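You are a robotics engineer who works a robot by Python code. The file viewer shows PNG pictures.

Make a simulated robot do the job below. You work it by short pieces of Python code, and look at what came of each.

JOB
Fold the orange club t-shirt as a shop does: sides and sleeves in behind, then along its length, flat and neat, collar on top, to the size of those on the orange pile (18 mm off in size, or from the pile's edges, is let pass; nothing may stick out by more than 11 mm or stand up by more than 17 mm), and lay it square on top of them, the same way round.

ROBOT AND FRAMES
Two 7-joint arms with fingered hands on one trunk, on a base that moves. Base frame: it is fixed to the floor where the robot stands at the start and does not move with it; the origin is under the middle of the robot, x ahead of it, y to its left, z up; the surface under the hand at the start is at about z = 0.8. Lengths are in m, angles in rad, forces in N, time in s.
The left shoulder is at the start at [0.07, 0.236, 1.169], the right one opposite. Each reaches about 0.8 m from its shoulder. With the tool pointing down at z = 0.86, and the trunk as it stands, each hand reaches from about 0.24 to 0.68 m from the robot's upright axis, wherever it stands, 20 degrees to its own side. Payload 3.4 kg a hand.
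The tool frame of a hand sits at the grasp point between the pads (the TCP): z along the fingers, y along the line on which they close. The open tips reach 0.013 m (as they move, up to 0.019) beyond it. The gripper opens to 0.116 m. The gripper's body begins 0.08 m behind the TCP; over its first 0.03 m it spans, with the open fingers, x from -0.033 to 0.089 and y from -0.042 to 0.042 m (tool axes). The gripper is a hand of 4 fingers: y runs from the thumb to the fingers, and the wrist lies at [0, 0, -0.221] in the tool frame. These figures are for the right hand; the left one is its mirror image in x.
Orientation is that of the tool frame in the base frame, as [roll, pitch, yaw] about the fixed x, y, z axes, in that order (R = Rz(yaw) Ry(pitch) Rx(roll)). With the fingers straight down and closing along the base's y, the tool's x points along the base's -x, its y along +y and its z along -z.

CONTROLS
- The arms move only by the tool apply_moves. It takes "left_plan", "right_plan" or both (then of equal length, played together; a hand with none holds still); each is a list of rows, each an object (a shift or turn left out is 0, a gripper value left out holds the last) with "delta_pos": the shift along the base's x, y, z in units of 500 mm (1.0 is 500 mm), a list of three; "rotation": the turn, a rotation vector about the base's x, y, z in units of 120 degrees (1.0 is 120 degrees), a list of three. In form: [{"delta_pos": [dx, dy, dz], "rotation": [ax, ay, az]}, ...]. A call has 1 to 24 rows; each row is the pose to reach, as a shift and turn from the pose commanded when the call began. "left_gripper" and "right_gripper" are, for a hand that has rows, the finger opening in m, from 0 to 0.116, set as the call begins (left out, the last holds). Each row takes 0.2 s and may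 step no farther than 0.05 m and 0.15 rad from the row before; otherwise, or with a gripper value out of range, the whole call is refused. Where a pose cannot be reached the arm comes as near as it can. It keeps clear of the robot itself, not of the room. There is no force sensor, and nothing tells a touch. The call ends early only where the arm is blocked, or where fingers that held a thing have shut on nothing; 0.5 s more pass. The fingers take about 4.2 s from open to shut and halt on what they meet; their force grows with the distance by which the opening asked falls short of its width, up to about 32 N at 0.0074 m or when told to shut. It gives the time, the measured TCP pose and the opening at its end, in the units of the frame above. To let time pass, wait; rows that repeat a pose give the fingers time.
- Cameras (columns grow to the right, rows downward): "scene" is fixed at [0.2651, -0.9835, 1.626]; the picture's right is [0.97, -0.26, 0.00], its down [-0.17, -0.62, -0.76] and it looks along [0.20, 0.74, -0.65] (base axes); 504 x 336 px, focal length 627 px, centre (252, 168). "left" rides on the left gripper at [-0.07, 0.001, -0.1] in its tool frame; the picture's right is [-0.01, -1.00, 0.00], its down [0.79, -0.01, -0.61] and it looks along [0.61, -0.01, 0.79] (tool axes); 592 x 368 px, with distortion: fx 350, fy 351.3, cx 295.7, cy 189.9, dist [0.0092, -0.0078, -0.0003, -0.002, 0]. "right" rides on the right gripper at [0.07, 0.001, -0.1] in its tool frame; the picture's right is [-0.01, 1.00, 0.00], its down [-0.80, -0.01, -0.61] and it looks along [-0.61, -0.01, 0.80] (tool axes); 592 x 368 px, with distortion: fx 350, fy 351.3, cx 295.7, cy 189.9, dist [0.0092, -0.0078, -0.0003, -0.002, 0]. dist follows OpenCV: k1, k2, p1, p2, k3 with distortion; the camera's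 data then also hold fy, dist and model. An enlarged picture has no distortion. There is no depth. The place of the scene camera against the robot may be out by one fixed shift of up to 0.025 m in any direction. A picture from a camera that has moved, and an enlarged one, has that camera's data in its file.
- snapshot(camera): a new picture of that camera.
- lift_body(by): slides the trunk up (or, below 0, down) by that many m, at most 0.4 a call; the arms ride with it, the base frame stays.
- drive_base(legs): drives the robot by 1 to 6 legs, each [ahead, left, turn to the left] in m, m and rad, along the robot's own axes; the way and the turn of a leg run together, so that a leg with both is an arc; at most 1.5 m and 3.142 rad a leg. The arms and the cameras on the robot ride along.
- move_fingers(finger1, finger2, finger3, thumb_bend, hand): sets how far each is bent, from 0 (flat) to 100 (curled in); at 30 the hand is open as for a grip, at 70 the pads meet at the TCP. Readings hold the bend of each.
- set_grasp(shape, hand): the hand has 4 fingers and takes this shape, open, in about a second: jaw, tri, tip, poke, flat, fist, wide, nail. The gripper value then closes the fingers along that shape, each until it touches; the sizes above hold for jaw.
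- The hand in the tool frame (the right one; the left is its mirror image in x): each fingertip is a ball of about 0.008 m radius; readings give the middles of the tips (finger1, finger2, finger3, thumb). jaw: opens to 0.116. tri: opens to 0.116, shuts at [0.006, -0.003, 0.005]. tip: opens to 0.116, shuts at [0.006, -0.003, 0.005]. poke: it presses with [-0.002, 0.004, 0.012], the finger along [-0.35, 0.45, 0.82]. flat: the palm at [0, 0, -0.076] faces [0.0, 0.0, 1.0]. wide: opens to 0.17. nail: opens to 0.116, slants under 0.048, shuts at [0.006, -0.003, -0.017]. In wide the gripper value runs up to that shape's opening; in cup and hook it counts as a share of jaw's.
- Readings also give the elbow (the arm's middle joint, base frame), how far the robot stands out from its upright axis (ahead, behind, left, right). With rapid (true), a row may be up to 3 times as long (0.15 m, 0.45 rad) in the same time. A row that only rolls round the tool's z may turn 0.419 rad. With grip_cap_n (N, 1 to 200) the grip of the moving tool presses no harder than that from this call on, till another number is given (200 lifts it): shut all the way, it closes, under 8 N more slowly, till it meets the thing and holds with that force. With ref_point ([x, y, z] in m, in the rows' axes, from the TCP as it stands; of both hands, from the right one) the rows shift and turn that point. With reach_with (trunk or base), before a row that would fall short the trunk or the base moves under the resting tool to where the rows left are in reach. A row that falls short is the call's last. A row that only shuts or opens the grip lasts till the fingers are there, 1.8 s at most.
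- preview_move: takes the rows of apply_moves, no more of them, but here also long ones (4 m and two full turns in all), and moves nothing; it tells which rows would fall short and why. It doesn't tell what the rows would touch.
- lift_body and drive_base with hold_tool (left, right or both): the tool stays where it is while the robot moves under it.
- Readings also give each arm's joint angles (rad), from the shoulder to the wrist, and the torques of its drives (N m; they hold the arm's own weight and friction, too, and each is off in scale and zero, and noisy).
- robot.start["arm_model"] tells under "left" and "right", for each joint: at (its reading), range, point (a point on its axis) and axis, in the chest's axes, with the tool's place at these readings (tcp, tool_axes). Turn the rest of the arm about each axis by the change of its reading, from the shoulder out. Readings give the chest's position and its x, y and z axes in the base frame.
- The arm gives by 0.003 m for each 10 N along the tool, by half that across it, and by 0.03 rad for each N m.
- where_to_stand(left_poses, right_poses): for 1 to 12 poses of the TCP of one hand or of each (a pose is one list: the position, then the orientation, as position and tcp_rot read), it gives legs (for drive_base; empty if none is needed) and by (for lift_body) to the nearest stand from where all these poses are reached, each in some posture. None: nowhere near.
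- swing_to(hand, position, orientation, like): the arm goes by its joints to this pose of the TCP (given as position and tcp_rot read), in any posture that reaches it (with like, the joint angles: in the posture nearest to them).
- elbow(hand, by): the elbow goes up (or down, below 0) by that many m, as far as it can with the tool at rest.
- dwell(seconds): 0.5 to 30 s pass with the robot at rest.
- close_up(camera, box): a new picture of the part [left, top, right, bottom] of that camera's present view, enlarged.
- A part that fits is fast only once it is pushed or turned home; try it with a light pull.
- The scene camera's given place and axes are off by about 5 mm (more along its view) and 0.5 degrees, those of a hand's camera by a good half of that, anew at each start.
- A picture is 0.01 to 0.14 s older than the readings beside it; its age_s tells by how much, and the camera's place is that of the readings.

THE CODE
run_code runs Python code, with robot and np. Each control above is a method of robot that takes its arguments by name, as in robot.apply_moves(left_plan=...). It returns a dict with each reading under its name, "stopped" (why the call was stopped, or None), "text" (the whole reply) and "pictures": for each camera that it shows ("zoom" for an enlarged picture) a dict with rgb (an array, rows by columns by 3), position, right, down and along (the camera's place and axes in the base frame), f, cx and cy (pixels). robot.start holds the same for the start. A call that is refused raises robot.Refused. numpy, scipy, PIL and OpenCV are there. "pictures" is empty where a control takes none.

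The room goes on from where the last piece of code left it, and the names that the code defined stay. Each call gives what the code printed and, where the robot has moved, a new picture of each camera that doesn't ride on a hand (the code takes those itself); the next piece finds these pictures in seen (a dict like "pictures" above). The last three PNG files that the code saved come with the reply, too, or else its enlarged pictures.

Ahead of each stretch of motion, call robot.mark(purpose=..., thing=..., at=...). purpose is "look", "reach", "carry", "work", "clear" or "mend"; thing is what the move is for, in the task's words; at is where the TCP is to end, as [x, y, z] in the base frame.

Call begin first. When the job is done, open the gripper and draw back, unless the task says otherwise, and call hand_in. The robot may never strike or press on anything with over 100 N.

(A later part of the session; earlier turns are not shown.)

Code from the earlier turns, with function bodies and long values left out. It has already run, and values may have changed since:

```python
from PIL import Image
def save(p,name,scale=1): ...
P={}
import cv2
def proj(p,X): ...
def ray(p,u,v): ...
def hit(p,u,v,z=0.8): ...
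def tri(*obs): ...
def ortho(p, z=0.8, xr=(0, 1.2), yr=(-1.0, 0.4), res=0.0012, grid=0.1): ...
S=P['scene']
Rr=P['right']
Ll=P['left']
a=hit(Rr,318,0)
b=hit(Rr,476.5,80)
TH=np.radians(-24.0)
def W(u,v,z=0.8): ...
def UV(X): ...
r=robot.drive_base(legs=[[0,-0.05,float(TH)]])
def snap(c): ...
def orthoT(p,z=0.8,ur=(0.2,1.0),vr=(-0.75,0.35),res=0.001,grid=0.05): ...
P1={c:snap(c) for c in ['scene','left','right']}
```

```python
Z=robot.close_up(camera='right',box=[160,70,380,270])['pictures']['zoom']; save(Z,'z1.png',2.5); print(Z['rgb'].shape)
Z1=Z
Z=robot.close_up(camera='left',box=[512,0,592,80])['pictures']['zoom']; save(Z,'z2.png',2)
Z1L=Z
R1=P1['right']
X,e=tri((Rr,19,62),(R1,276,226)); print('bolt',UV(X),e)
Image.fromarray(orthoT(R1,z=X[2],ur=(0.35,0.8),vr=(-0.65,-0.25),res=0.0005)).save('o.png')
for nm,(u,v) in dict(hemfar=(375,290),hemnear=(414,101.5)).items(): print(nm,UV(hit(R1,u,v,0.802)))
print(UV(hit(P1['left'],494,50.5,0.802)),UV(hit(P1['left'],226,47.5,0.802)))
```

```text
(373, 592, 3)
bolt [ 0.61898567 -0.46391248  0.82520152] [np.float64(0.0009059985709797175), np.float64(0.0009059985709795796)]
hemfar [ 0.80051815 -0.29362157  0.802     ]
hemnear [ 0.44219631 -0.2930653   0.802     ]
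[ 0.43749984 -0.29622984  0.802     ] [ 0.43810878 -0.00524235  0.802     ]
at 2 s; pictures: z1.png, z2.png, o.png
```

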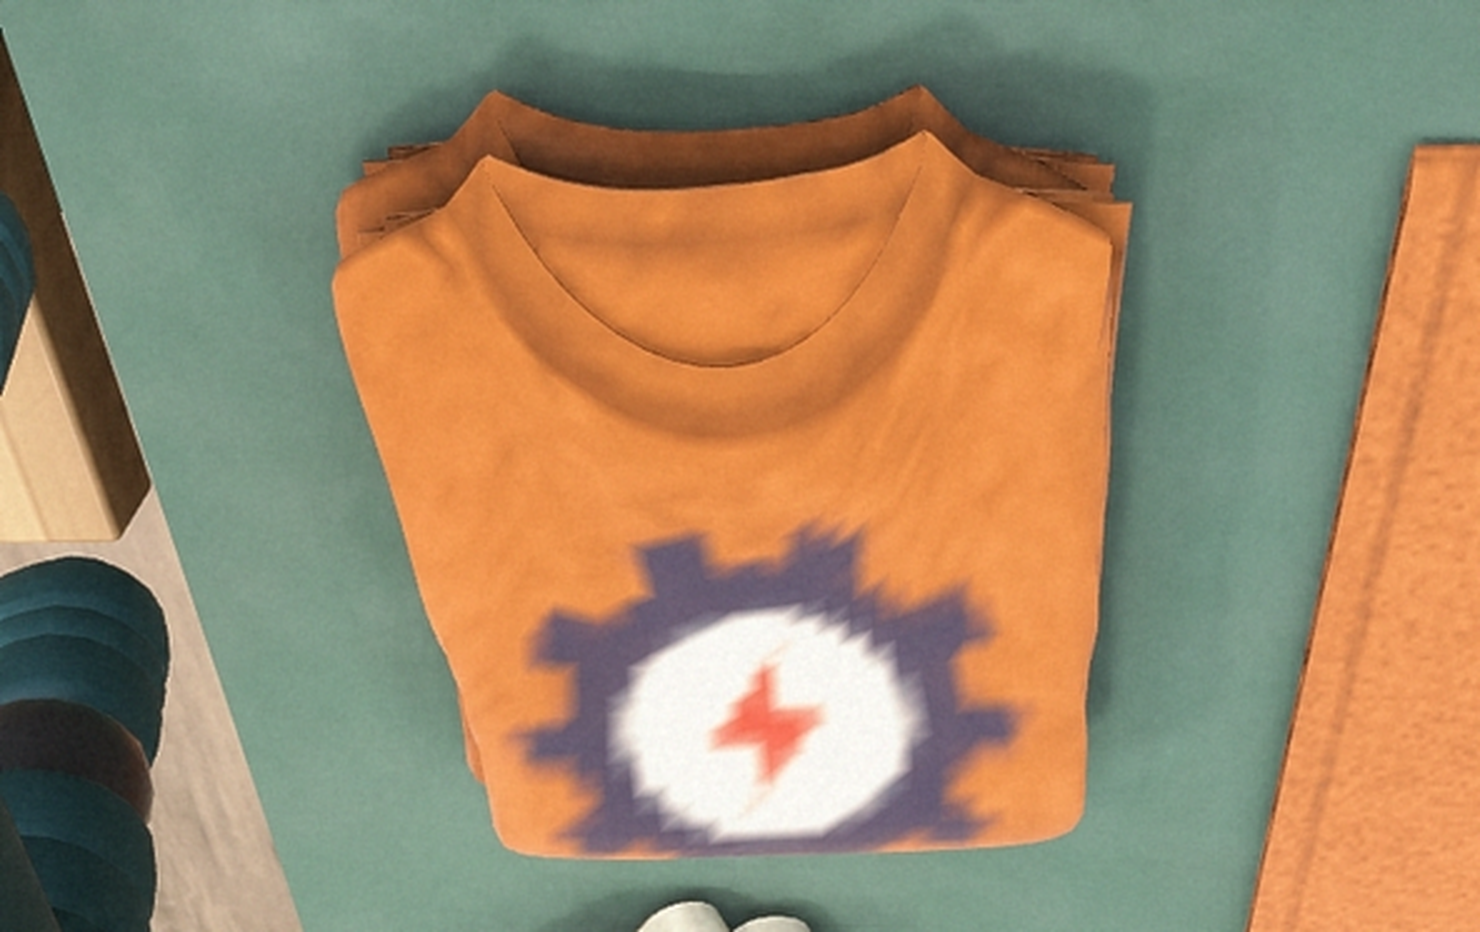

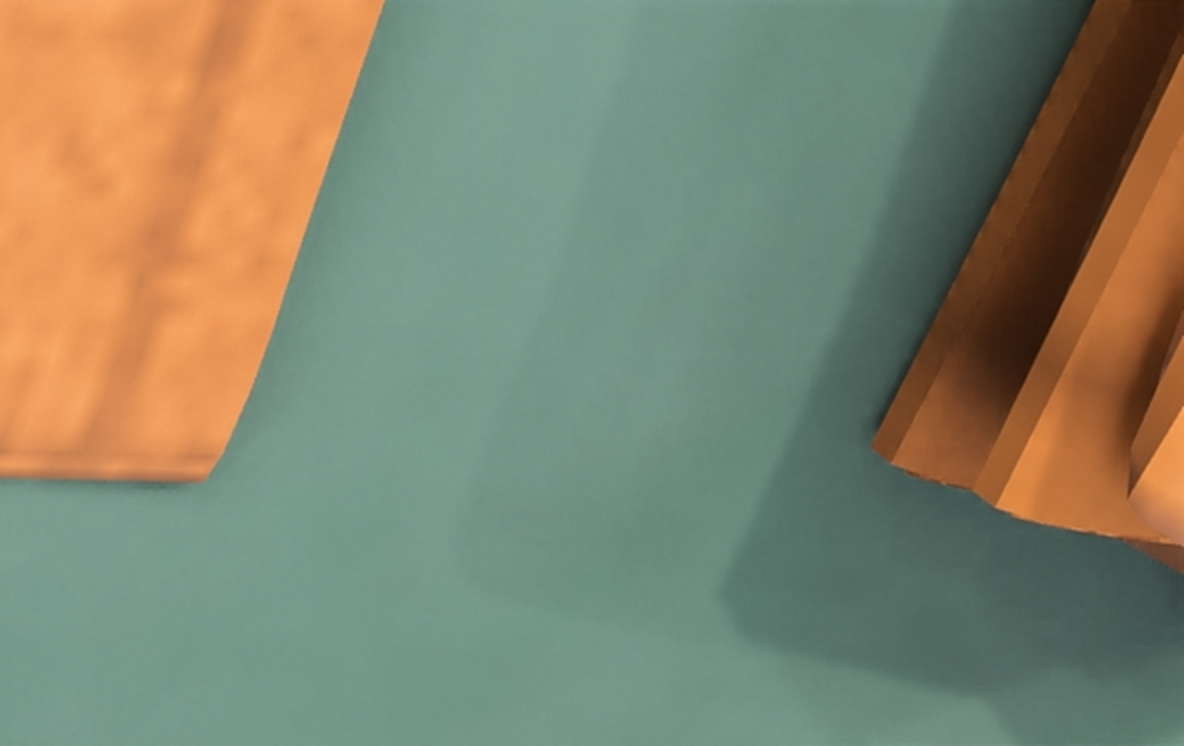

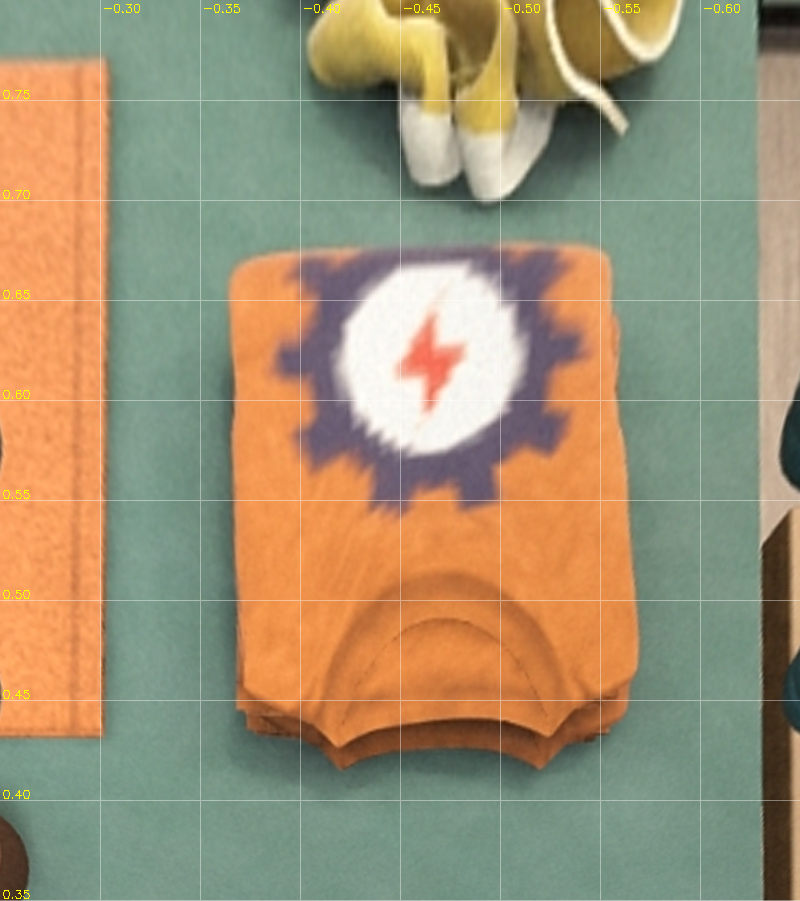

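```python
from scipy.spatial.transform import Rotation as Rot
uh=np.array([np.cos(TH),np.sin(TH),0]); vh=np.array([-np.sin(TH),np.cos(TH),0]); zh=np.array([0,0,1.])
R0=np.stack([-uh,vh,-zh],1)   # yaw 0: closing along v
def RT(yaw=0,tilt=0):
    # yaw (deg) about z from R0; tilt (deg): fingers swing toward tool -y (yaw 90: toward +u)
    return Rot.from_rotvec(zh*np.radians(yaw))*Rot.from_matrix(R0)*Rot.from_rotvec([np.radians(tilt),0,0])
print(RT(90,30).as_matrix().T@np.stack([uh,vh,zh],1))
last=r
def meas(r,h): return np.array(r[h+'_position']),Rot.from_euler('xyz',r[h+'_tcp_rot'])
CMD={h:meas(last,h) for h in ['left','right']}
def rows(h,poses):
    p0,Q0=CMD[h]
    return [dict(delta_pos=[float(a) for a in (np.asarray(p)-p0)/0.5],rotation=[float(a) for a in (Q*Q0.inv()).as_rotvec()/np.radians(120)]) for p,Q in poses]
def prev(L=None,R=None):
    kw={}
    if L is not None: kw['left_plan']=rows('left',L)
    if R is not None: kw['right_plan']=rows('right',R)
    try: return robot.preview_move(**kw)['text']
    except Exception as e: return 'ERR '+str(e)
b0=UV([-0.0073,-0.0485,0]);print(b0)
for bu in [0.08,0.12,0.16,0.2]:
    du=bu-b0[0]
    seq=[(0.525,0.9,0),(0.525,0.81,0),(0.66,1.01,10),(0.55,0.92,30),(0.47,0.815,35),(0.45,0.9,20),(0.665,0.9,0),(0.665,0.81,0),(0.465,1.01,0),(0.56,0.92,-25),(0.65,0.815,-30),(0.68,0.87,-25)]
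    L=[(W(u-du,0.14,z),RT(90,t)) for u,z,t in seq];Rr_=[(W(u-du,-0.262,z),RT(90,t)) for u,z,t in seq]
    print(bu,prev(L,Rr_))
```

```text
[[-2.61911813e-17 -1.00000000e+00  0.00000000e+00]
 [-8.66025404e-01  5.90293393e-17 -5.00000000e-01]
 [ 5.00000000e-01  3.32744144e-17 -8.66025404e-01]]
[ 0.01305785 -0.04727613  0.        ]
0.08 left hand would fall short: row 11, 12 (row 11: the arm is stretched; short by 0.059 m and 0.035 rad; no clear posture reaches the last pose from here; it does with the base 0.1 m ahead and 0.0 to the left; it does with the tool turned by [-0.209, -0.471, 0.0] rad about the base axes; with reach_with the robot looks for a place from which the rows are in reach)
right hand would fall short: row 7, 8, 9, 10, 11, 12 (row 7: joint 1, 2 at its end (1 is at the shoulder); short by 0.042 m and 0.07 rad; no clear posture reaches the last pose from here; it does with the base 0.1 m ahead and 0.0 to the left; it does with the tool turned by [-0.209, -0.471, 0.0] rad about the base axes; with reach_with the robot looks for a place from which the rows are in reach)
left fingertips at the last pose, as now bent (base frame): [[0.567, -0.079, 0.894], [0.551, -0.114, 0.894], [0.66, -0.162, 0.838], [0.676, -0.127, 0.838]]
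right fingertips at the last pose, as now bent (base frame): [[0.388, -0.481, 0.894], [0.403, -0.446, 0.894], [0.512, -0.495, 0.838], [0.497, -0.53, 0.838]]
0.12 left hand would fall short: row 5, 6, 7, 11, 12 (row 5: joint 3, 4, 5 at its end (1 is at the shoulder); short by 0.008 m and 0.017 rad; no clear posture reaches the last pose from here; it does with the base 0.1 m ahead and 0.0 to the left; it does with the tool turned by [-0.105, -0.244, 0.0] rad about the base axes; with reach_with the robot looks for a place from which the rows are in reach)
right hand would fall short: row 5, 6, 7, 8, 9, 10, 11, 12 (row 5: joint 4 at its end (1 is at the shoulder); short by 0.065 m and 0.052 rad; no clear posture reaches the last pose from here; it does with the base 0.1 m ahead and 0.0 to the left; it does with the tool turned by [-0.105, -0.244, 0.0] rad about the base axes; with reach_with the robot looks for a place from which the rows are in reach)
left fingertips at the last pose, as now bent (base frame): [[0.53, -0.063, 0.894], [0.515, -0.097, 0.894], [0.624, -0.146, 0.838], [0.639, -0.111, 0.838]]
right fingertips at the last pose, as now bent (base frame): [[0.351, -0.465, 0.894], [0.366, -0.43, 0.894], [0.476, -0.479, 0.838], [0.46, -0.513, 0.838]]
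0.16 left hand would fall short: row 4, 5, 6, 7 (row 4: joint 4 at its end (1 is at the shoulder); short by 0.011 m and 0.035 rad; another posture of the arm reaches the last pose; with reach_with the robot looks for a place from which the rows are in reach)
right hand would fall short: row 4, 5, 6, 7, 8, 11, 12 (row 4: joint 4 at its end (1 is at the shoulder); short by 0.015 m and 0.035 rad; another posture of the arm reaches the last pose; with reach_with the robot looks for a place from which the rows are in reach)
left fingertips at the last pose, as now bent (base frame): [[0.493, -0.046, 0.894], [0.478, -0.081, 0.894], [0.587, -0.13, 0.838], [0.603, -0.095, 0.838]]
right fingertips at the last pose, as now bent (base frame): [[0.314, -0.448, 0.894], [0.33, -0.414, 0.894], [0.439, -0.462, 0.838], [0.424, -0.497, 0.838]]
0.2 left hand would fall short: row 4, 5, 6, 7, 9 (row 4: joint 4 at its end (1 is at the shoulder); short by 0.047 m and 0.122 rad; another posture of the arm reaches the last pose; with reach_with the robot looks for a place from which the rows are in reach)
right hand would fall short: row 4, 5, 6, 7, 8, 9, 11, 12 (row 4: joint 4 at its end (1 is at the shoulder); short by 0.049 m and 0.122 rad; another posture of the arm reaches the last pose; with reach_with the robot looks for a place from which the rows are in reach)
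left fingertips at the last pose, as now bent (base frame): [[0.457, -0.03, 0.894], [0.442, -0.065, 0.894], [0.551, -0.113, 0.838], [0.566, -0.079, 0.838]]
right fingertips at the last pose, as now bent (base frame): [[0.278, -0.432, 0.894], [0.293, -0.397, 0.894], [0.403, -0.446, 0.838], [0.387, -0.481, 0.838]]
at 2 s; pictures: scene
```

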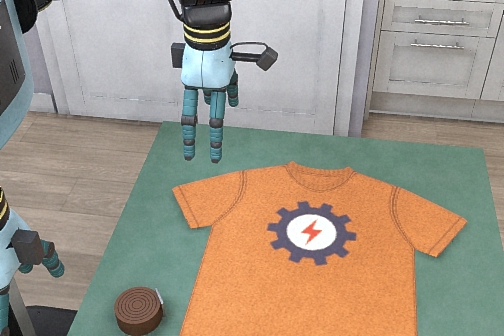

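```python
from scipy.spatial.transform import Slerp
from scipy.interpolate import PchipInterpolator
def ease(n):
    # trapezoid speed profile
    k=max(1,min(2,n//3)); w=np.ones(n)
    for i in range(k): w[i]=w[-1-i]=(i+1)/(k+1)
    return np.cumsum(w)/w.sum()
def line(a,b,n):
    s=Slerp([0,1],Rot.concatenate([a[1],b[1]]))
    return [(a[0]+(b[0]-a[0])*t,s(min(t,1))) for t in ease(n)]
def go(L=None,R=None,lg=None,rg=None,show=True,**kw):
    global last
    if L is not None: kw['left_plan']=rows('left',L)
    if R is not None: kw['right_plan']=rows('right',R)
    if lg is not None: kw['left_gripper']=float(lg)
    if rg is not None: kw['right_gripper']=float(rg)
    r=robot.apply_moves(**kw); last=r
    if L is not None: CMD['left']=L[-1]
    if R is not None: CMD['right']=R[-1]
    if r['stopped']: print('STOPPED',r['stopped'])
    if show: rep(r)
    return r
def rep(r):
    print('t',r['time'],'chest z',r['chest position'][2])
    for h in ['left','right']:
        p,Q=meas(r,h)
        tips=np.array(r[h+'_fingertips'])
        print(h,'uvz',UV(p).round(4),'err mm',(1000*UV(p-CMD[h][0])).round(1),'deg',np.degrees((Q*CMD[h][1].inv()).magnitude()).round(2),'w',r[h+'_width'],'bend',r[h+'_bend'])
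        print('   tips',(tips*1000).round(1).tolist(),'tip z',(p+Q.apply(tips))[:,2].round(4))
        print('   q',r[h+'_joint angles'],'tau',r[h+'_joint torques'],'elbow',UV(r[h+'_elbow']).round(3))
VL,VR=0.14,-0.262
seq=[(0.525,0.87,0),(0.525,0.81,0),(0.56,0.86,5),(0.61,0.94,15),(0.66,1.01,25),(0.55,0.92,30),(0.47,0.815,35),(0.45,0.9,20)]
L=[(W(u,VL,z),RT(90,t)) for u,z,t in seq];R_=[(W(u,VR,z),RT(90,t)) for u,z,t in seq]
print(prev(L,R_))
```

```text
every row is in reach
left fingertips at the last pose, as now bent (base frame): [[0.419, -0.013, 0.873], [0.404, -0.048, 0.873], [0.517, -0.098, 0.918], [0.532, -0.064, 0.918]]
right fingertips at the last pose, as now bent (base frame): [[0.24, -0.415, 0.873], [0.255, -0.381, 0.873], [0.369, -0.431, 0.918], [0.353, -0.466, 0.918]]
at 2 s; pictures: scene
```

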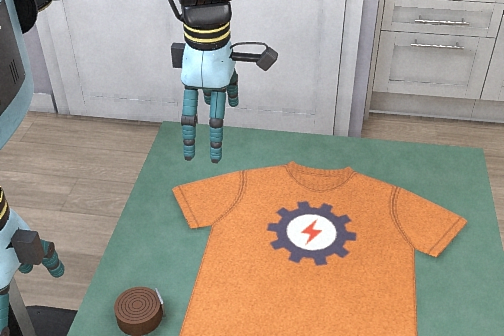

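```python
robot.mark(purpose="reach",thing="orange club t-shirt, near side fold line",at=[float(a) for a in W(0.523,VR,0.815)])
go(line(CMD['left'],(W(0.523,VL,0.89),RT(90)),15),line(CMD['right'],(W(0.523,VR,0.89),RT(90)),15),lg=0.045,rg=0.045)
P2={c:snap(c) for c in ['scene','left','right']}
save(P2['right'],'right.png',2);save(P2['left'],'left.png',2)
```

```text
t 6.2 chest z 1.1701
left uvz [0.5215 0.1397 0.8905] err mm [-1.5 -0.3  0.5] deg 0.47 w 0.0452 bend [55.0, 55.0, 55.0, 55.0]
   tips [[-18.4, 31.4, 4.0], [18.8, 30.6, 3.8], [19.5, -29.9, 3.9], [-18.7, -30.4, 5.9]] tip z [0.8868 0.8868 0.8863 0.8845]
   q [1.698, 0.702, -1.913, 1.592, -1.477, 1.314, 0.864] tau [15.52, 0.2, 8.97, 0.63, 0.26, -0.13, -0.17] elbow [0.307 0.343 1.189]
right uvz [ 0.5215 -0.2625  0.8903] err mm [-1.5 -0.5  0.3] deg 0.12 w 0.0456 bend [55.0, 55.0, 55.0, 54.0]
   tips [[18.4, 30.1, 4.1], [-19.4, 29.7, 4.1], [-18.8, -30.5, 4.0], [19.7, -30.7, 3.5]] tip z [0.8862 0.8861 0.8863 0.8869]
   q [-1.098, 2.555, 0.723, 1.609, -1.141, 1.028, 0.731] tau [13.03, 1.29, 5.54, -2.93, -0.04, 0.18, -0.18] elbow [ 0.302 -0.42   1.259]
at 6 s; pictures: scene, right.png, left.png
```

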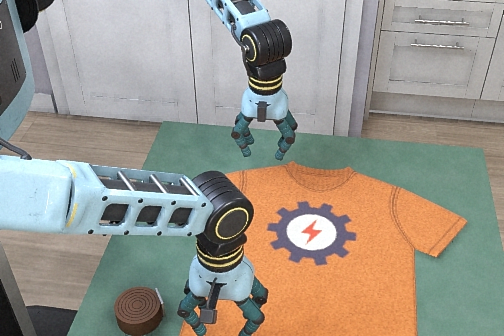

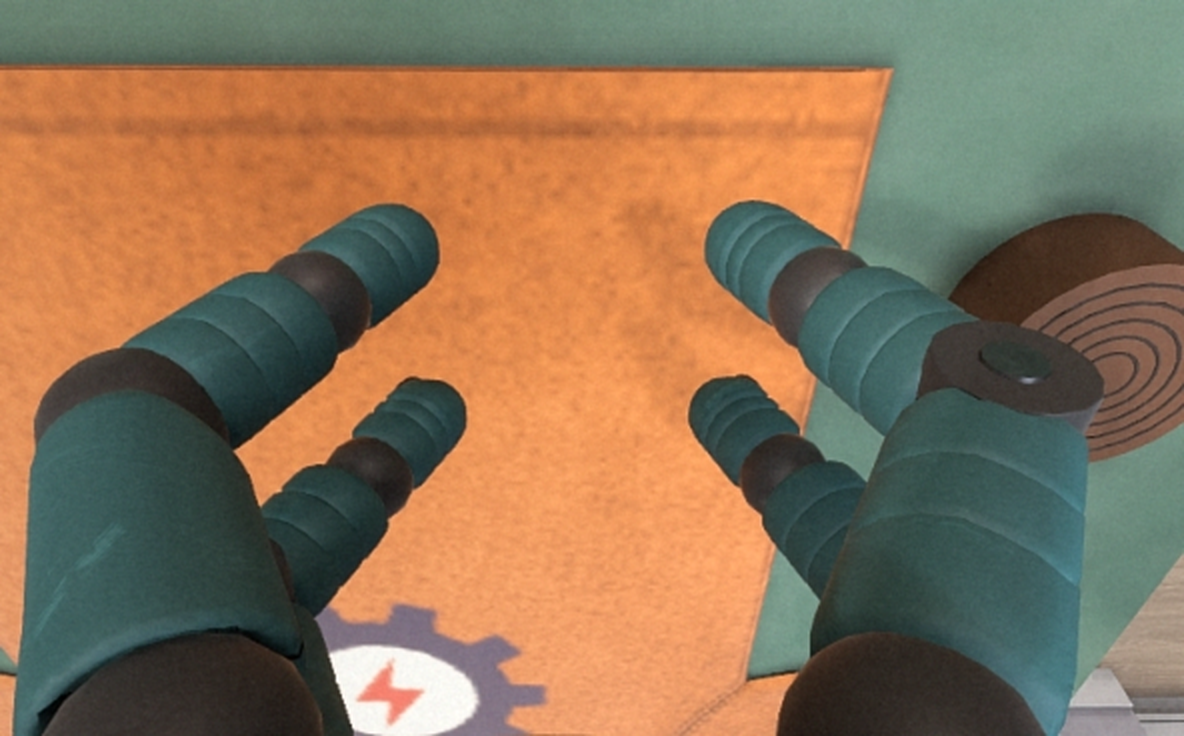

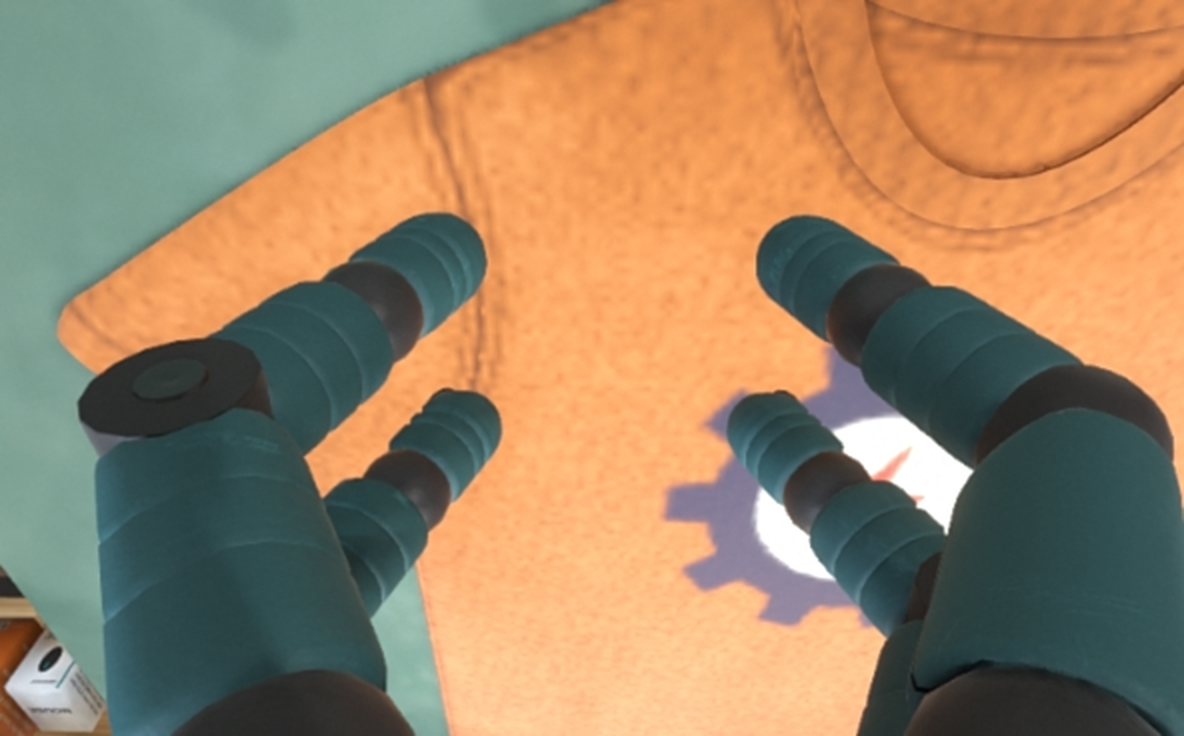

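```python
R2=P2['right'];L2=P2['left'];S1=P1['scene'];L1=P1['left']
X,e=tri((R1,414,101.5),(R2,446,34.3));print('hem near corner',UV(X),e)
X,e=tri((L1,494,50.5),(R2,446,34.3));print('hem near corner L1/R2',UV(X),e)
X,e=tri((L1,226,47.5),(R2,374,340));print('armpit',UV(X),e)
X,e=tri((L1,63,15),(L2,212.5,39));print('seam top',UV(X),e)
X,e=tri((S1,311.5,232),(R2,195,346));print('logo',UV(X),e)
a=orthoT(R2,z=0.802,ur=(0.3,0.75),vr=(-0.35,0.25),res=0.0006); b=orthoT(L2,z=0.802,ur=(0.3,0.75),vr=(-0.35,0.25),res=0.0006)
Image.fromarray(a).save('a.png');Image.fromarray(b).save('b.png')
for nm,p,(u,v) in [('hemcorner',R2,(446,34.3)),('hem l',R2,(0,33)),('armpit',R2,(374,340)),('logo',R2,(195,346)),('side',L2,(225,367)),('side',L2,(209,285)),('neck low',L2,(500,89)),('tooth',L2,(333,251)),('seam',L2,(212.5,39)),('cuff',L2,(29,162))]:
    print(nm,UV(hit(p,u,v,0.802)).round(4))
# fingertips as projected
for h,p in [('right',R2),('left',L2)]:
    pp,Q=meas(last,h); T=pp+Q.apply(np.array(last[h+'_fingertips'])); uv,z=proj(p,T)
    im=cv2.resize(np.array(p['rgb']).astype(np.uint8),None,fx=2,fy=2,interpolation=cv2.INTER_CUBIC)
    for (u,v),zz in zip(uv,z): cv2.circle(im,(int(2*u+0.5),int(2*v+0.5)),int(2*350*0.008/zz),(255,255,0),1)
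    if h=='right': im0=im
Image.fromarray(np.vstack([im0[150:500],im[150:500]])).save('c.png')
```

```text
hem near corner [ 0.44430723 -0.28843563  0.79700069] [np.float64(0.002725580224606744), np.float64(0.002725580224606786)]
hem near corner L1/R2 [ 0.44473829 -0.28944235  0.81163518] [np.float64(0.004459683454367876), np.float64(0.0044596834543678375)]
armpit [ 0.44291291 -0.00561417  0.80457291] [np.float64(0.003958650685662855), np.float64(0.003958650685662954)]
seam top [0.47286153 0.15918219 0.7970006 ] [np.float64(0.005579396696880549), np.float64(0.005579396696880655)]
logo [0.62651146 0.00940579 0.80071928] [np.float64(7.227285665402983e-05), np.float64(7.227285665387051e-05)]
hemcorner [ 0.4456 -0.2869  0.802 ]
hem l [ 0.6695 -0.2891  0.802 ]
armpit [ 0.4461 -0.0026  0.802 ]
logo [0.6258 0.007  0.802 ]
side [ 0.4483 -0.1764  0.802 ]
side [ 0.4504 -0.0362  0.802 ]
neck low [0.6348 0.1364 0.802 ]
tooth [0.5522 0.0066 0.802 ]
seam [0.4797 0.1606 0.802 ]
cuff [0.3538 0.0854 0.802 ]
at 6 s; pictures: a.png, b.png, c.png
```

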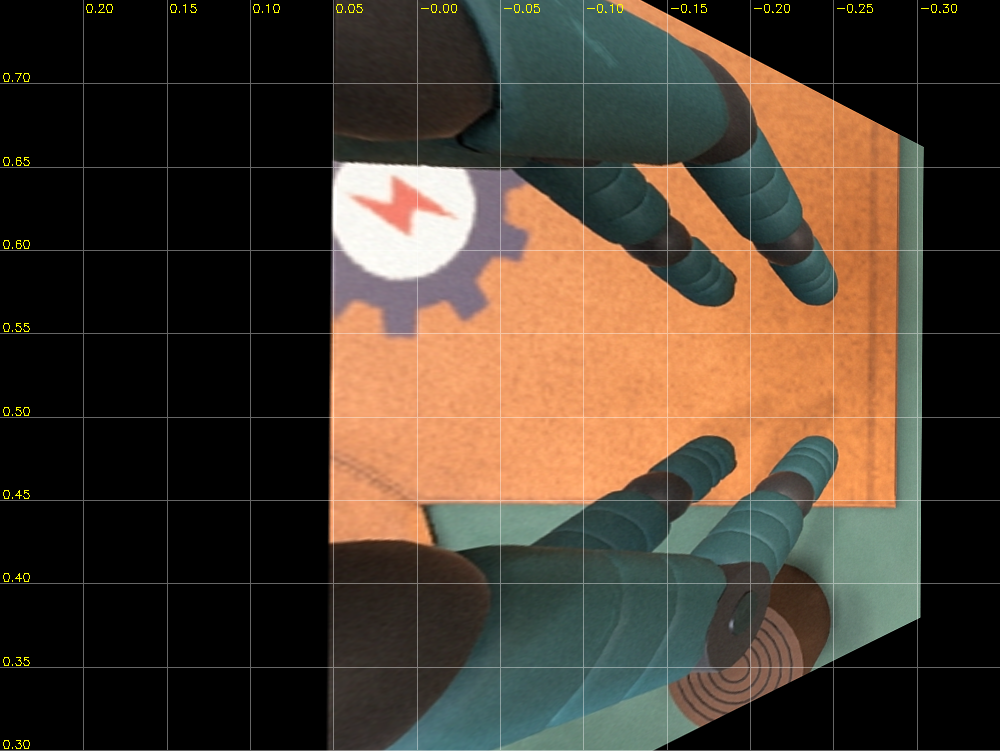

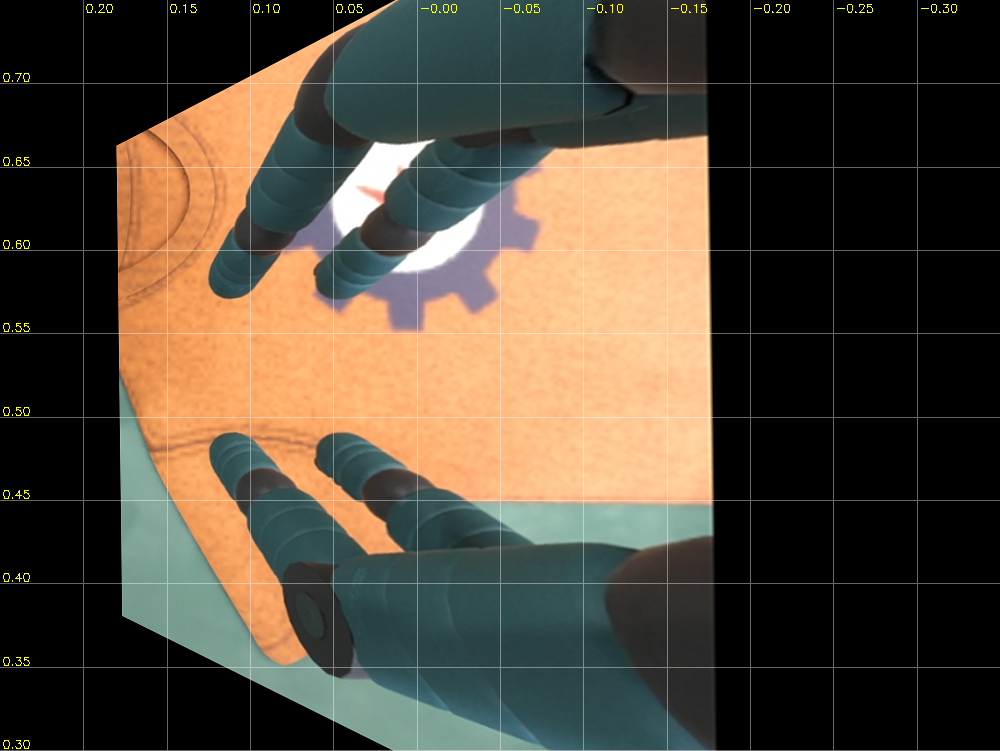

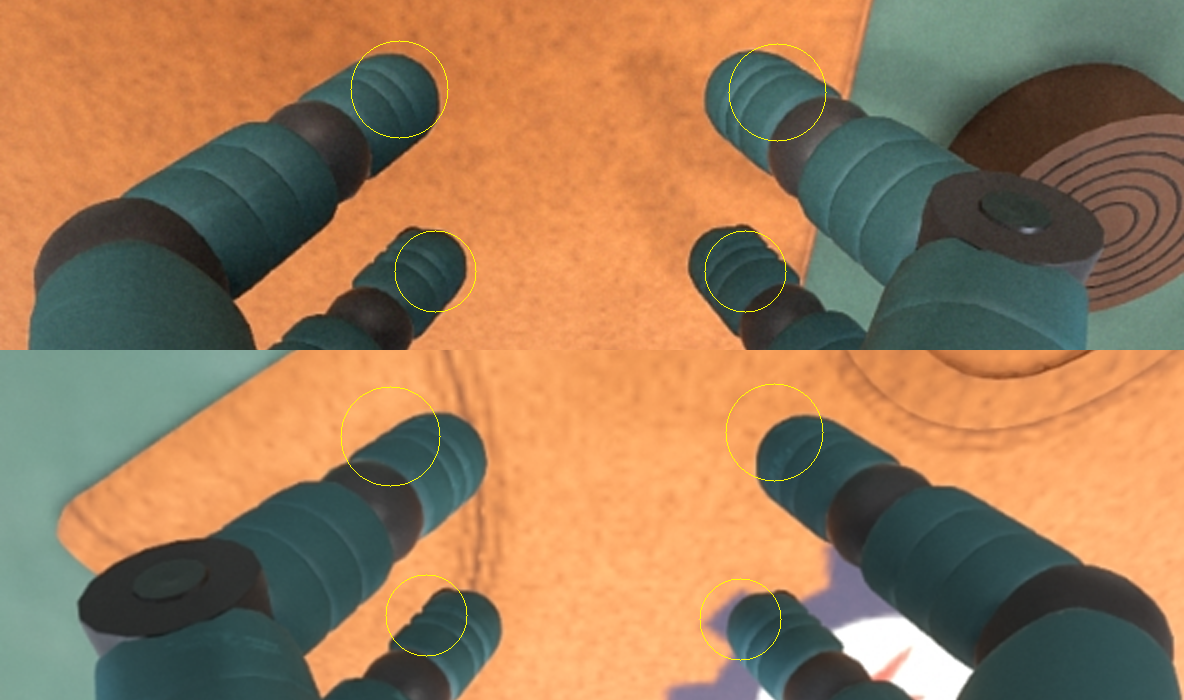

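```python
from scipy.optimize import least_squares
def corr(p,c):
    A=np.stack([p['right'],p['down'],p['along']],1).astype(float)
    q=dict(p); q['position']=np.asarray(p['position'])+A@c[:3]
    B=A@Rot.from_rotvec(c[3:6]).as_matrix()
    q['right'],q['down'],q['along']=B[:,0],B[:,1],B[:,2]
    return q
SZ=[robot.close_up(camera='scene',box=b)['pictures']['zoom'] for b in ([250,150,420,263],[250,223,420,336])]
views={'S1':('scene',S1),'Sa':('scene',SZ[0]),'Sb':('scene',SZ[1]),'R1':('right',R1),'R2':('right',R2),'L1':('left',L1),'L2':('left',L2),'R0':('right',Rr),'L0':('left',Ll)}
ur,vr,res=(0.3,0.95),(-0.33,0.25),0.001
O={};M={}
for k,(c,p) in views.items():
    im=orthoT(p,0.802,ur,vr,res,0).astype(np.float32)
    bad=((im.sum(2)<5)|((im[...,0]<95)&(im[...,2]>im[...,0]-12)&~((im[...,2]>im[...,1]+8)&(im[...,0]>60)))|((abs(im[...,0]-im[...,2])<22)&(im.max(2)<95)))
    g=im.mean(2); O[k]=cv2.GaussianBlur(g,(0,0),1.0)-cv2.GaussianBlur(g,(0,0),5)
    orange=(im[...,0]>150)|((im[...,2]>im[...,1]+8)&(im[...,0]>60))
    M[k]=(cv2.erode((~bad).astype(np.uint8),np.ones((51,51)))>0)&(cv2.erode(orange.astype(np.uint8),np.ones((15,15)))>0)
matches=[]
ks=list(views)
for i,a in enumerate(ks):
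  for b in ks[i+1:]:
    if views[a][0]=='scene' and views[b][0]=='scene': continue
    n=0;ds=[]
    for r0 in range(40,O[a].shape[0]-40,20):
      for c0 in range(40,O[a].shape[1]-40,20):
        if not(M[a][r0,c0] and M[b][r0,c0]): continue
        t=O[a][r0-18:r0+19,c0-18:c0+19]; s=O[b][r0-36:r0+37,c0-36:c0+37]
        m=cv2.matchTemplate(s,t,cv2.TM_CCOEFF_NORMED); y,x=np.unravel_index(m.argmax(),m.shape)
        if m[y,x]<0.55 or min(x,y)<1 or max(x,y)>35: continue
        m2=m.copy(); m2[max(0,y-3):y+4,max(0,x-3):x+4]=-1
        if m2.max()>0.75*m[y,x]: continue
        dx=0.5*(m[y,x-1]-m[y,x+1])/(m[y,x-1]-2*m[y,x]+m[y,x+1]); dy=0.5*(m[y-1,x]-m[y+1,x])/(m[y-1,x]-2*m[y,x]+m[y+1,x])
        Xa=W(ur[1]-r0*res,vr[1]-c0*res,0.802); Xb=W(ur[1]-(r0+y+dy-18)*res,vr[1]-(c0+x+dx-18)*res,0.802)
        matches.append((a,b,ray(views[a][1],*proj(views[a][1],Xa)[0]),ray(views[b][1],*proj(views[b][1],Xb)[0]))); n+=1; ds.append(UV(Xb-Xa)[:2])
    if n: print(a,b,n,(np.median(ds,0)*1000).round(1))
tipobs={'right':[(0,(393,250)),(3,(751,246)),(1,(428,417)),(2,(727,415))],'left':[(0,(440,258)),(3,(802,261)),(1,(463,429)),(2,(765,431))]}
tipX={}
for h in tipobs:
    pp,Q=meas(last,h); T=np.array(last[h+'_fingertips']); T[:,1]-=np.sign(T[:,1])*0.0015; tipX[h]=pp+Q.apply(T)
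    print(h,2*proj(P2[h],tipX[h])[0].round())
```

```text
S1 R1 3 [-3.3 -3.2]
S1 R2 37 [3.2 1.8]
S1 L1 19 [-4.9 -2. ]
S1 L2 52 [ 6.4 -5.8]
S1 R0 179 [1.  0.3]
S1 L0 32 [-2.3 -4.9]
Sa R2 2 [1.3 0.7]
Sa L2 5 [ 5.3 -1.9]
Sa R0 34 [-1.2 -0.8]
Sb R2 3 [1.7 0.9]
Sb L2 8 [ 7.  -6.1]
Sb R0 71 [0. 1.]
R1 R2 1 [2.3 5.3]
R1 L1 1 [-5.2 -3.4]
R1 L2 1 [ 4.7 -6.3]
R1 R0 17 [2.  2.2]
R2 L2 32 [ 3.3 -7.7]
R2 R0 38 [-0.7 -1.3]
R2 L0 10 [-5.8 -7.2]
L1 R0 7 [7.1 2. ]
L1 L0 22 [ 2.2 -2.6]
L2 R0 46 [-4.1  6.8]
L2 L0 12 [-8.  1.]
R0 L0 22 [-4.9 -5.6]
right [[768. 242.]
 [738. 420.]
 [444. 420.]
 [408. 238.]]
left [[400. 236.]
 [434. 416.]
 [732. 420.]
 [764. 232.]]
at 6 s; pictures: 032_zoom.png, 033_zoom.png
```

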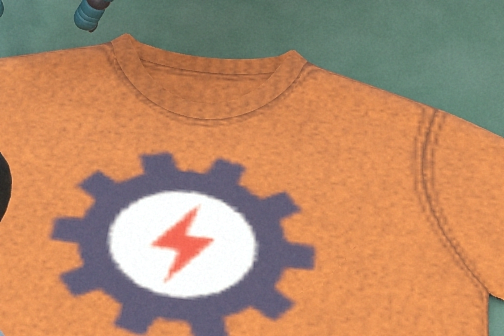

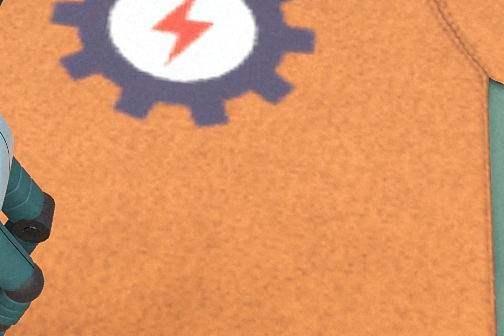

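```python
print({k:v for k,v in SZ[0].items() if k!='rgb'}); print({k:v for k,v in Z1.items() if k!='rgb'},R1['along'])
tipobs={'right':[(3,(393,250)),(0,(751,246)),(2,(428,417)),(1,(727,415))],'left':[(0,(440,258)),(3,(802,261)),(1,(463,429)),(2,(765,431))]}
def axes(p): return np.stack([p['right'],p['down'],p['along']],1).astype(float)
par={k:(axes(S1) if c=='scene' else axes(p)) for k,(c,p) in views.items()}
idx={'scene':0,'right':6,'left':12}
def tf(k,x):
    c,p=views[k]; cc=x[idx[c]:idx[c]+6]; A=par[k]
    Rw=A@Rot.from_rotvec(cc[3:]).as_matrix()@A.T; o=np.asarray(p['position'])+A@cc[:3]
    if k in('R0','L0'):
        Rz=Rot.from_rotvec([0,0,x[21]]).as_matrix(); Rw=Rz@Rw; o=Rz@o+np.array([x[19],x[20],0])
    j=22+3*ks.index(k)
    if c!='scene': o=o+x[j:j+3]
    return Rw,o
def resid(x):
    T={k:tf(k,x) for k in ks}; out=[]
    for a,b,da,db in matches:
        pts=[]
        for k,d in((a,da),(b,db)):
            Rw,o=T[k]; d=Rw@d; pts.append(o+d*(x[18]-o[2])/d[2])
        out+=list((pts[0]-pts[1])[:2]/0.001)
    for h in tipobs:
        q=corr(P2[h],x[idx[h]:idx[h]+6]); uv=proj(q,tipX[h])[0]
        for i,o in tipobs[h]: out+=list((uv[i]-(np.array(o)-0.5)/2)/2.5)
    out+=list(x[0:3]/0.012)+list(x[3:6]/0.008)
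    for j in(6,12): out+=list(x[j:j+3]/0.003)+list(x[j+3:j+6]/0.005)
    out+=[x[19]/0.005,x[20]/0.005,x[21]/0.01]+list(x[22:]/0.0007)
    return np.array(out)
x0=np.zeros(22+3*len(ks));x0[18]=0.802
sol=least_squares(resid,x0,loss='soft_l1',x_scale=0.001,max_nfev=30)
x=sol.x; cov=np.linalg.inv(sol.jac.T@sol.jac); sd=np.sqrt(np.diag(cov))
for c in idx: print(c,(x[idx[c]:idx[c]+6]*1000).round(1),(sd[idx[c]:idx[c]+6]*1000).round(1))
print('z',x[18],sd[18],x[19:22]); rr=resid(x); print('rms',np.sqrt(np.mean(rr[:2*len(matches)]**2)),np.median(abs(rr[:2*len(matches)])), rr[2*len(matches):2*len(matches)+16].round(1))
CAL={c:x[idx[c]:idx[c]+6].copy() for c in idx}; ZC=x[18]
```

```text
{'position': array([ 0.2651, -0.9835,  1.626 ]), 'right': array([ 0.9654, -0.2607,  0.    ]), 'down': array([-0.1687, -0.6246, -0.7625]), 'along': array([ 0.1988,  0.7361, -0.647 ]), 'f': 1858.8, 'cx': 5.9, 'cy': 53.9, 'age_s': 0.103}
{'position': array([ 0.0728, -0.5065,  1.198 ]), 'right': array([4.147e-01, 9.099e-01, 8.000e-04]), 'down': array([ 0.725 , -0.3309,  0.6039]), 'along': array([ 0.5499, -0.2499, -0.7971]), 'f': 655.7, 'cx': 343.4, 'cy': 223.6, 'age_s': 0.048} [ 0.5499 -0.2499 -0.7971]
scene [ 9.5  0.3  7.   1.6 -7.3  4. ] [1.9 1.7 2.1 1.2 1.8 1.7]
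right [ 3.  -0.5 -2.7 -2.1 -1.1 -0.3] [0.6 0.6 1.1 1.2 1.5 1.7]
left [-6.3 -2.1 -0.6  8.1  2.   0.3] [0.5 0.6 0.9 1.5 1.5 1.7]
z 0.8023202027746685 0.0010196894749244895 [ 0.00026351  0.00034511 -0.00146373]
rms 0.278125020304166 0.14039066689019997 [ 0.5 -1.2 -0.8  0.2  0.9  0.8 -1.2  1.3 -0.2 -0.4 -0.3 -1.8  0.7  0.6
 -0.4  1. ]
at 6 s; pictures: none, as the robot has not moved
```

```python
def snap(c): return corr(robot.snapshot(camera=c)['pictures'][c],CAL[c])
def zoom(c,box): return corr(robot.close_up(camera=c,box=box)['pictures']['zoom'],CAL[c])
cR1,cR2,cL2,cS1,cL1,cR0=corr(R1,CAL['right']),corr(R2,CAL['right']),corr(L2,CAL['left']),corr(S1,CAL['scene']),corr(L1,CAL['left']),corr(Rr,CAL['right'])
cZ1=corr(Z1,CAL['right'])
for nm,p,(u,v) in [('hem near',cR2,(446,34.3)),('hem near',cR1,(414,101.5)),('hem far',cR1,(375,290)),('armpit',cR2,(374,340)),('logo',cR2,(195,346)),('logo',cS1,(311.3,232)),('side',cL2,(225,367)),('neck low',cL2,(500,89)),('seam',cL2,(212.5,39)),('cuff',cL2,(29,162)),('collar n',cS1,(291.5,161)),('collar f',cS1,(348.5,166.5)),('far armpit',cS1,(414.5,248.5)),('far cuff',cS1,(466,220.5)),('near cuff',cS1,(172.5,188))]:
    print(nm,UV(hit(p,u,v,ZC)).round(4))
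X,e=tri((cR0,19,62),(cR1,276,226)); print('bolt',UV(X),e)
for z in (0.825,0.83,0.835):
  print(z,{nm:UV(hit(cZ1,u/2.5,v/2.5,z))[:2].round(3).tolist() for nm,(u,v) in dict(tipR=(487,155),tipL=(926,130),shR=(333,285),shL=(1110,240),foldR=(505,848),foldL=(1083,825),foldM=(780,855),midR=(430,620),midL=(1100,620)).items()})
```

```text
hem near [ 0.4423 -0.288   0.8023]
hem near [ 0.4419 -0.29    0.8023]
hem far [ 0.8028 -0.2904  0.8023]
armpit [ 4.426e-01 -3.000e-04  8.023e-01]
logo [0.6245 0.0096 0.8023]
logo [0.626  0.0105 0.8023]
side [ 0.4444 -0.1644  0.8023]
neck low [0.6281 0.1405 0.8023]
seam [0.4741 0.1644 0.8023]
cuff [0.35   0.0902 0.8023]
collar n [0.5686 0.205  0.8023]
collar f [0.6846 0.2047 0.8023]
far armpit [ 0.8079 -0.0023  0.8023]
far cuff [0.9036 0.0821 0.8023]
near cuff [0.3482 0.0883 0.8023]
bolt [ 0.61586842 -0.4611951   0.82952666] [np.float64(0.001165743938766247), np.float64(0.001165743938766183)]
0.825 {'tipR': [0.432, -0.522], 'tipL': [0.427, -0.415], 'shR': [0.467, -0.566], 'shL': [0.456, -0.369], 'foldR': [0.675, -0.551], 'foldL': [0.666, -0.36], 'foldM': [0.679, -0.46], 'midR': [0.577, -0.56], 'midL': [0.579, -0.362]}
0.83 {'tipR': [0.43, -0.52], 'tipL': [0.425, -0.416], 'shR': [0.464, -0.564], 'shL': [0.454, -0.37], 'foldR': [0.67, -0.55], 'foldL': [0.661, -0.361], 'foldM': [0.674, -0.46], 'midR': [0.573, -0.558], 'midL': [0.575, -0.363]}
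0.835 {'tipR': [0.428, -0.519], 'tipL': [0.423, -0.416], 'shR': [0.462, -0.562], 'shL': [0.451, -0.371], 'foldR': [0.665, -0.548], 'foldL': [0.656, -0.362], 'foldM': [0.669, -0.459], 'midR': [0.569, -0.556], 'midL': [0.571, -0.363]}
at 6 s; pictures: none, as the robot has not moved
```

```python
VL,VR=0.143,-0.259
def down(h,tgt,Q,n=6):
    p0,Q0=CMD[h]; out=[]
    fr=[0.2,0.5,0.75,0.9,0.97,1.0]
    s=Slerp([0,1],Rot.concatenate([Q0,Q]))
    for f in fr:
        g=min(1,f/0.75); p=p0+(tgt-p0)*g; p[2]=p0[2]+(tgt[2]-p0[2])*f; out.append((p,s(g)))
    return out
go(down('left',W(0.528,VL,0.8125),RT(90)),down('right',W(0.525,VR,0.8125),RT(90)))
def look(names=('right','left'),s=1.6):
    global PP
    PP={c:snap(c) for c in ['scene','left','right']}
    for c in names: save(PP[c],c+'.png',s)
look()
```

```text
t 7.2 chest z 1.1686
left uvz [0.5244 0.1413 0.8519] err mm [-3.6 -1.7 39.4] deg 0.47 w 0.0452 bend [55.0, 55.0, 55.0, 55.0]
   tips [[-18.4, 31.4, 4.0], [18.8, 30.6, 3.8], [19.5, -29.9, 3.9], [-18.7, -30.4, 5.9]] tip z [0.8482 0.8482 0.8477 0.8459]
   q [1.627, 0.675, -1.936, 1.541, -1.515, 1.25, 0.852] tau [15.27, 0.88, 8.63, 0.76, 0.14, -0.25, -0.12] elbow [0.311 0.338 1.171]
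right uvz [ 0.5212 -0.262   0.8711] err mm [-3.8 -3.  58.6] deg 0.12 w 0.0456 bend [55.0, 55.0, 55.0, 54.0]
   tips [[18.4, 30.1, 4.1], [-19.4, 29.7, 4.1], [-18.8, -30.5, 4.0], [19.7, -30.7, 3.5]] tip z [0.867  0.8669 0.8671 0.8677]
   q [-1.145, 2.56, 0.728, 1.595, -1.169, 1.002, 0.742] tau [13.57, 0.73, 5.03, -2.18, -0.09, 0.08, -0.12] elbow [ 0.307 -0.418  1.248]
at 7 s; pictures: scene, right.png, left.png
```

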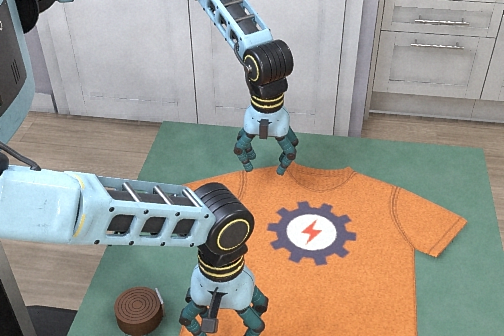

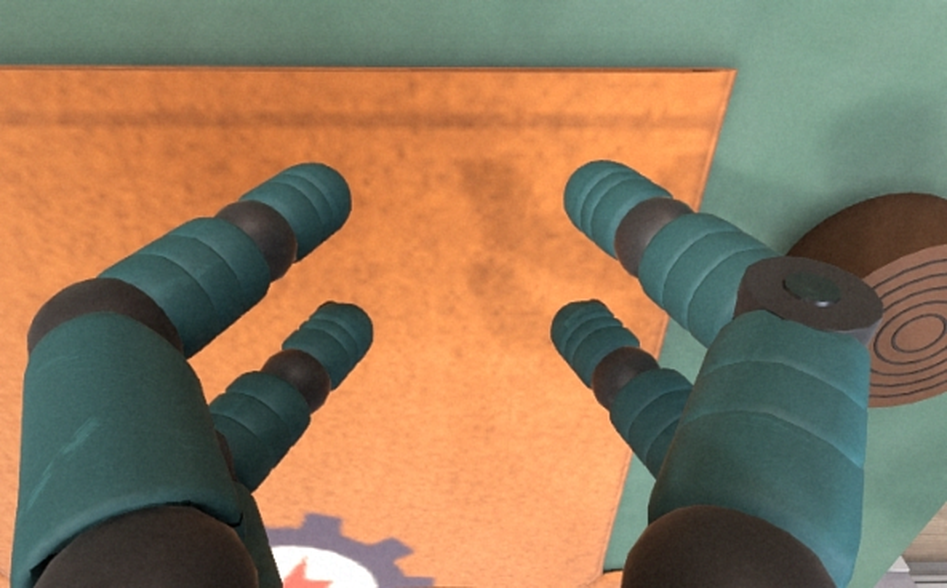

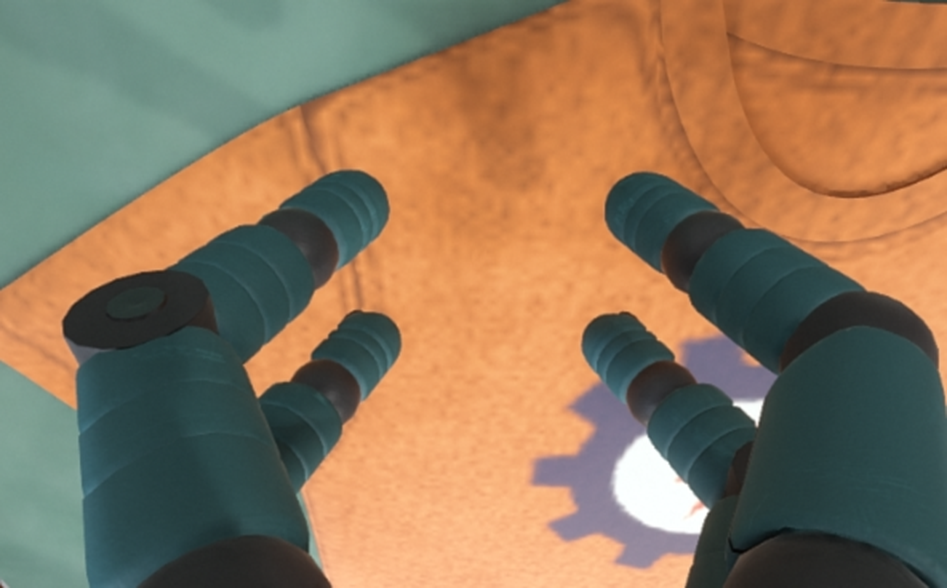

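```python
print(last['text'][:600])
AM=robot.start['arm_model']
def fk(h,q,allp=False):
    m=AM[h]; Rm=np.eye(3); t=np.zeros(3); pts=[]
    for i in range(7):
        a=np.array(m['axis'][i]);a=a/np.linalg.norm(a); p=np.array(m['point'][i])
        pts.append(Rm@p+t)
        Ri=Rot.from_rotvec(a*(q[i]-m['at'][i])).as_matrix()
        t=Rm@(p-Ri@p)+t; Rm=Rm@Ri
    P_=Rm@np.array(m['tcp'])+t; Q=Rm@np.array(m['tool_axes']).T
    return (P_,Q,np.array(pts)) if allp else (P_,Q)
def chest(r): return np.array(r['chest position']),np.array(r['chest axes']).T
c0,Cm=chest(last)
for Cx in (Cm,Cm.T):
  p,Q=fk('right',last['right_joint angles']); print(c0+Cx@p,last['right_position'])
```

```text
time: 7.2
left_position: [0.5365, -0.0842, 0.8519]
left_tcp_rot: [3.135, 0.005, -1.99]
left_width: 0.0452
left_shape: jaw
left_bend: [55.0, 55.0, 55.0, 55.0]
left_fingertips: [[-0.0184, 0.0314, 0.004], [0.0188, 0.0306, 0.0038], [0.0195, -0.0299, 0.0039], [-0.0187, -0.0304, 0.0059]]
left_joint angles: [1.627, 0.675, -1.936, 1.541, -1.515, 1.25, 0.852]
left_joint torques: [15.27, 0.88, 8.63, 0.76, 0.14, -0.25, -0.12]
left_elbow: [0.422, 0.182, 1.171]
right_position: [0.3696, -0.4514, 0.8711]
right_tcp_rot: [3.142, -0.002, -1.99]
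right_width: 0.0456
right_shape: jaw
right_bend: [55.0, 55.0, 55.0,
[ 0.3685308  -0.44902681  0.87295008] [0.3696, -0.4514, 0.8711]
[ 0.54302606 -0.03614772  0.87627259] [0.3696, -0.4514, 0.8711]
at 7 s; pictures: none, as the robot has not moved
```

```python
print(last['text'][-700:])
def ik(h,p,Q,q0,r=None,c=None,w=0.002):
    c0,Cm=c if c is not None else chest(r or last)
    pl=Cm.T@(p-c0); Ql=Cm.T@Q.as_matrix(); rg=np.array(AM[h]['range'])
    def f(q):
        a,B=fk(h,q); return np.r_[(a-pl),0.2*Rot.from_matrix(B@Ql.T).as_rotvec(),w*(q-q0)]
    s=least_squares(f,np.clip(q0,rg[:,0]+0.021,rg[:,1]-0.021),bounds=(rg[:,0]+0.02,rg[:,1]-0.02))
    return s.x,np.linalg.norm(s.fun[:6])
qn=np.array(last['right_joint angles'])
tg=(W(0.525,VR,0.90),RT(90))
for q0 in [[1.6,0.7,-1.9,1.55,-1.5,1.25,0.8],[1.6,0.7,1.9,1.55,1.5,1.25,0.8],[1.0,0.6,-1.2,1.55,-1.1,1.5,0.8],[0.2,1.0,-0.5,1.5,-1.4,1.3,0.8]]:
    q,e=ik('right',*tg,np.array(q0,float)); a,B,pts=fk('right',q,True)
    path=np.array([UV(c0+Cm@fk('right',qn+(q-qn)*t)[0]) for t in np.linspace(0,1,9)])
    print(q.round(2),round(e,4),'elbow',UV(c0+Cm@pts[3]).round(3)); print(path.round(2).tolist())
```

```text
gles: [-1.145, 2.56, 0.728, 1.595, -1.169, 1.002, 0.742]
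right_joint torques: [13.57, 0.73, 5.03, -2.18, -0.09, 0.08, -0.12]
right_elbow: [0.11, -0.507, 1.248]
right hand out of reach, approached as far as the arm can: row 2 (row 2: joint 1, 2 at its end (1 is at the shoulder); short by 0.019 m and 0.0 rad)
left joints allow a turn about the tool's z of: [3.84, -2.094]
right joints allow a turn about the tool's z of: [2.269, -3.665]
trunk travel left (down, up): [-0.676, 0.264]
robot x, y, heading: [-0.0072, -0.0485, -0.421]
stands out: [0.58, 0.26, 0.46, 0.45]
chest position: [-0.0067, -0.0495, 1.1686]
chest axes: [[0.913, -0.4079, -0.0032], [0.4079, 0.913, -0.0001], [0.0029, -0.0012, 1.0]]
[ 1.69  0.76 -1.88  1.58 -1.48  1.34  0.8 ] 0.0 elbow [ 0.298 -0.451  1.187]
[[0.52, -0.26, 0.87], [0.53, -0.44, 0.94], [0.48, -0.56, 0.97], [0.43, -0.6, 0.94], [0.41, -0.56, 0.88], [0.44, -0.47, 0.84], [0.47, -0.37, 0.84], [0.5, -0.29, 0.86], [0.52, -0.26, 0.9]]
[ 2.02 -0.38  2.55  1.31  0.9   1.17 -0.52] 0.0439 elbow [ 0.326 -0.196  1.26 ]
[[0.52, -0.26, 0.87], [0.59, -0.28, 1.16], [0.48, -0.35, 1.45], [0.21, -0.49, 1.59], [-0.06, -0.63, 1.47], [-0.14, -0.71, 1.16], [0.04, -0.68, 0.88], [0.34, -0.52, 0.79], [0.55, -0.28, 0.9]]
[ 1.31  0.77 -1.36  1.58 -1.76  1.6   0.78] 0.0 elbow [ 0.29  -0.454  1.119]
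[[0.52, -0.26, 0.87], [0.53, -0.43, 0.94], [0.49, -0.55, 0.97], [0.44, -0.6, 0.95], [0.41, -0.59, 0.9], [0.42, -0.52, 0.85], [0.46, -0.43, 0.84], [0.49, -0.33, 0.86], [0.52, -0.26, 0.9]]
[ 0.98  0.66 -0.9   1.58 -2.04  1.83  0.71] 0.0 elbow [ 0.282 -0.432  1.056]
[[0.52, -0.26, 0.87], [0.53, -0.42, 0.94], [0.49, -0.54, 0.97], [0.44, -0.6, 0.95], [0.41, -0.6, 0.9], [0.41, -0.54, 0.86], [0.44, -0.46, 0.84], [0.49, -0.36, 0.85], [0.52, -0.26, 0.9]]
at 7 s; pictures: none, as the robot has not moved
```

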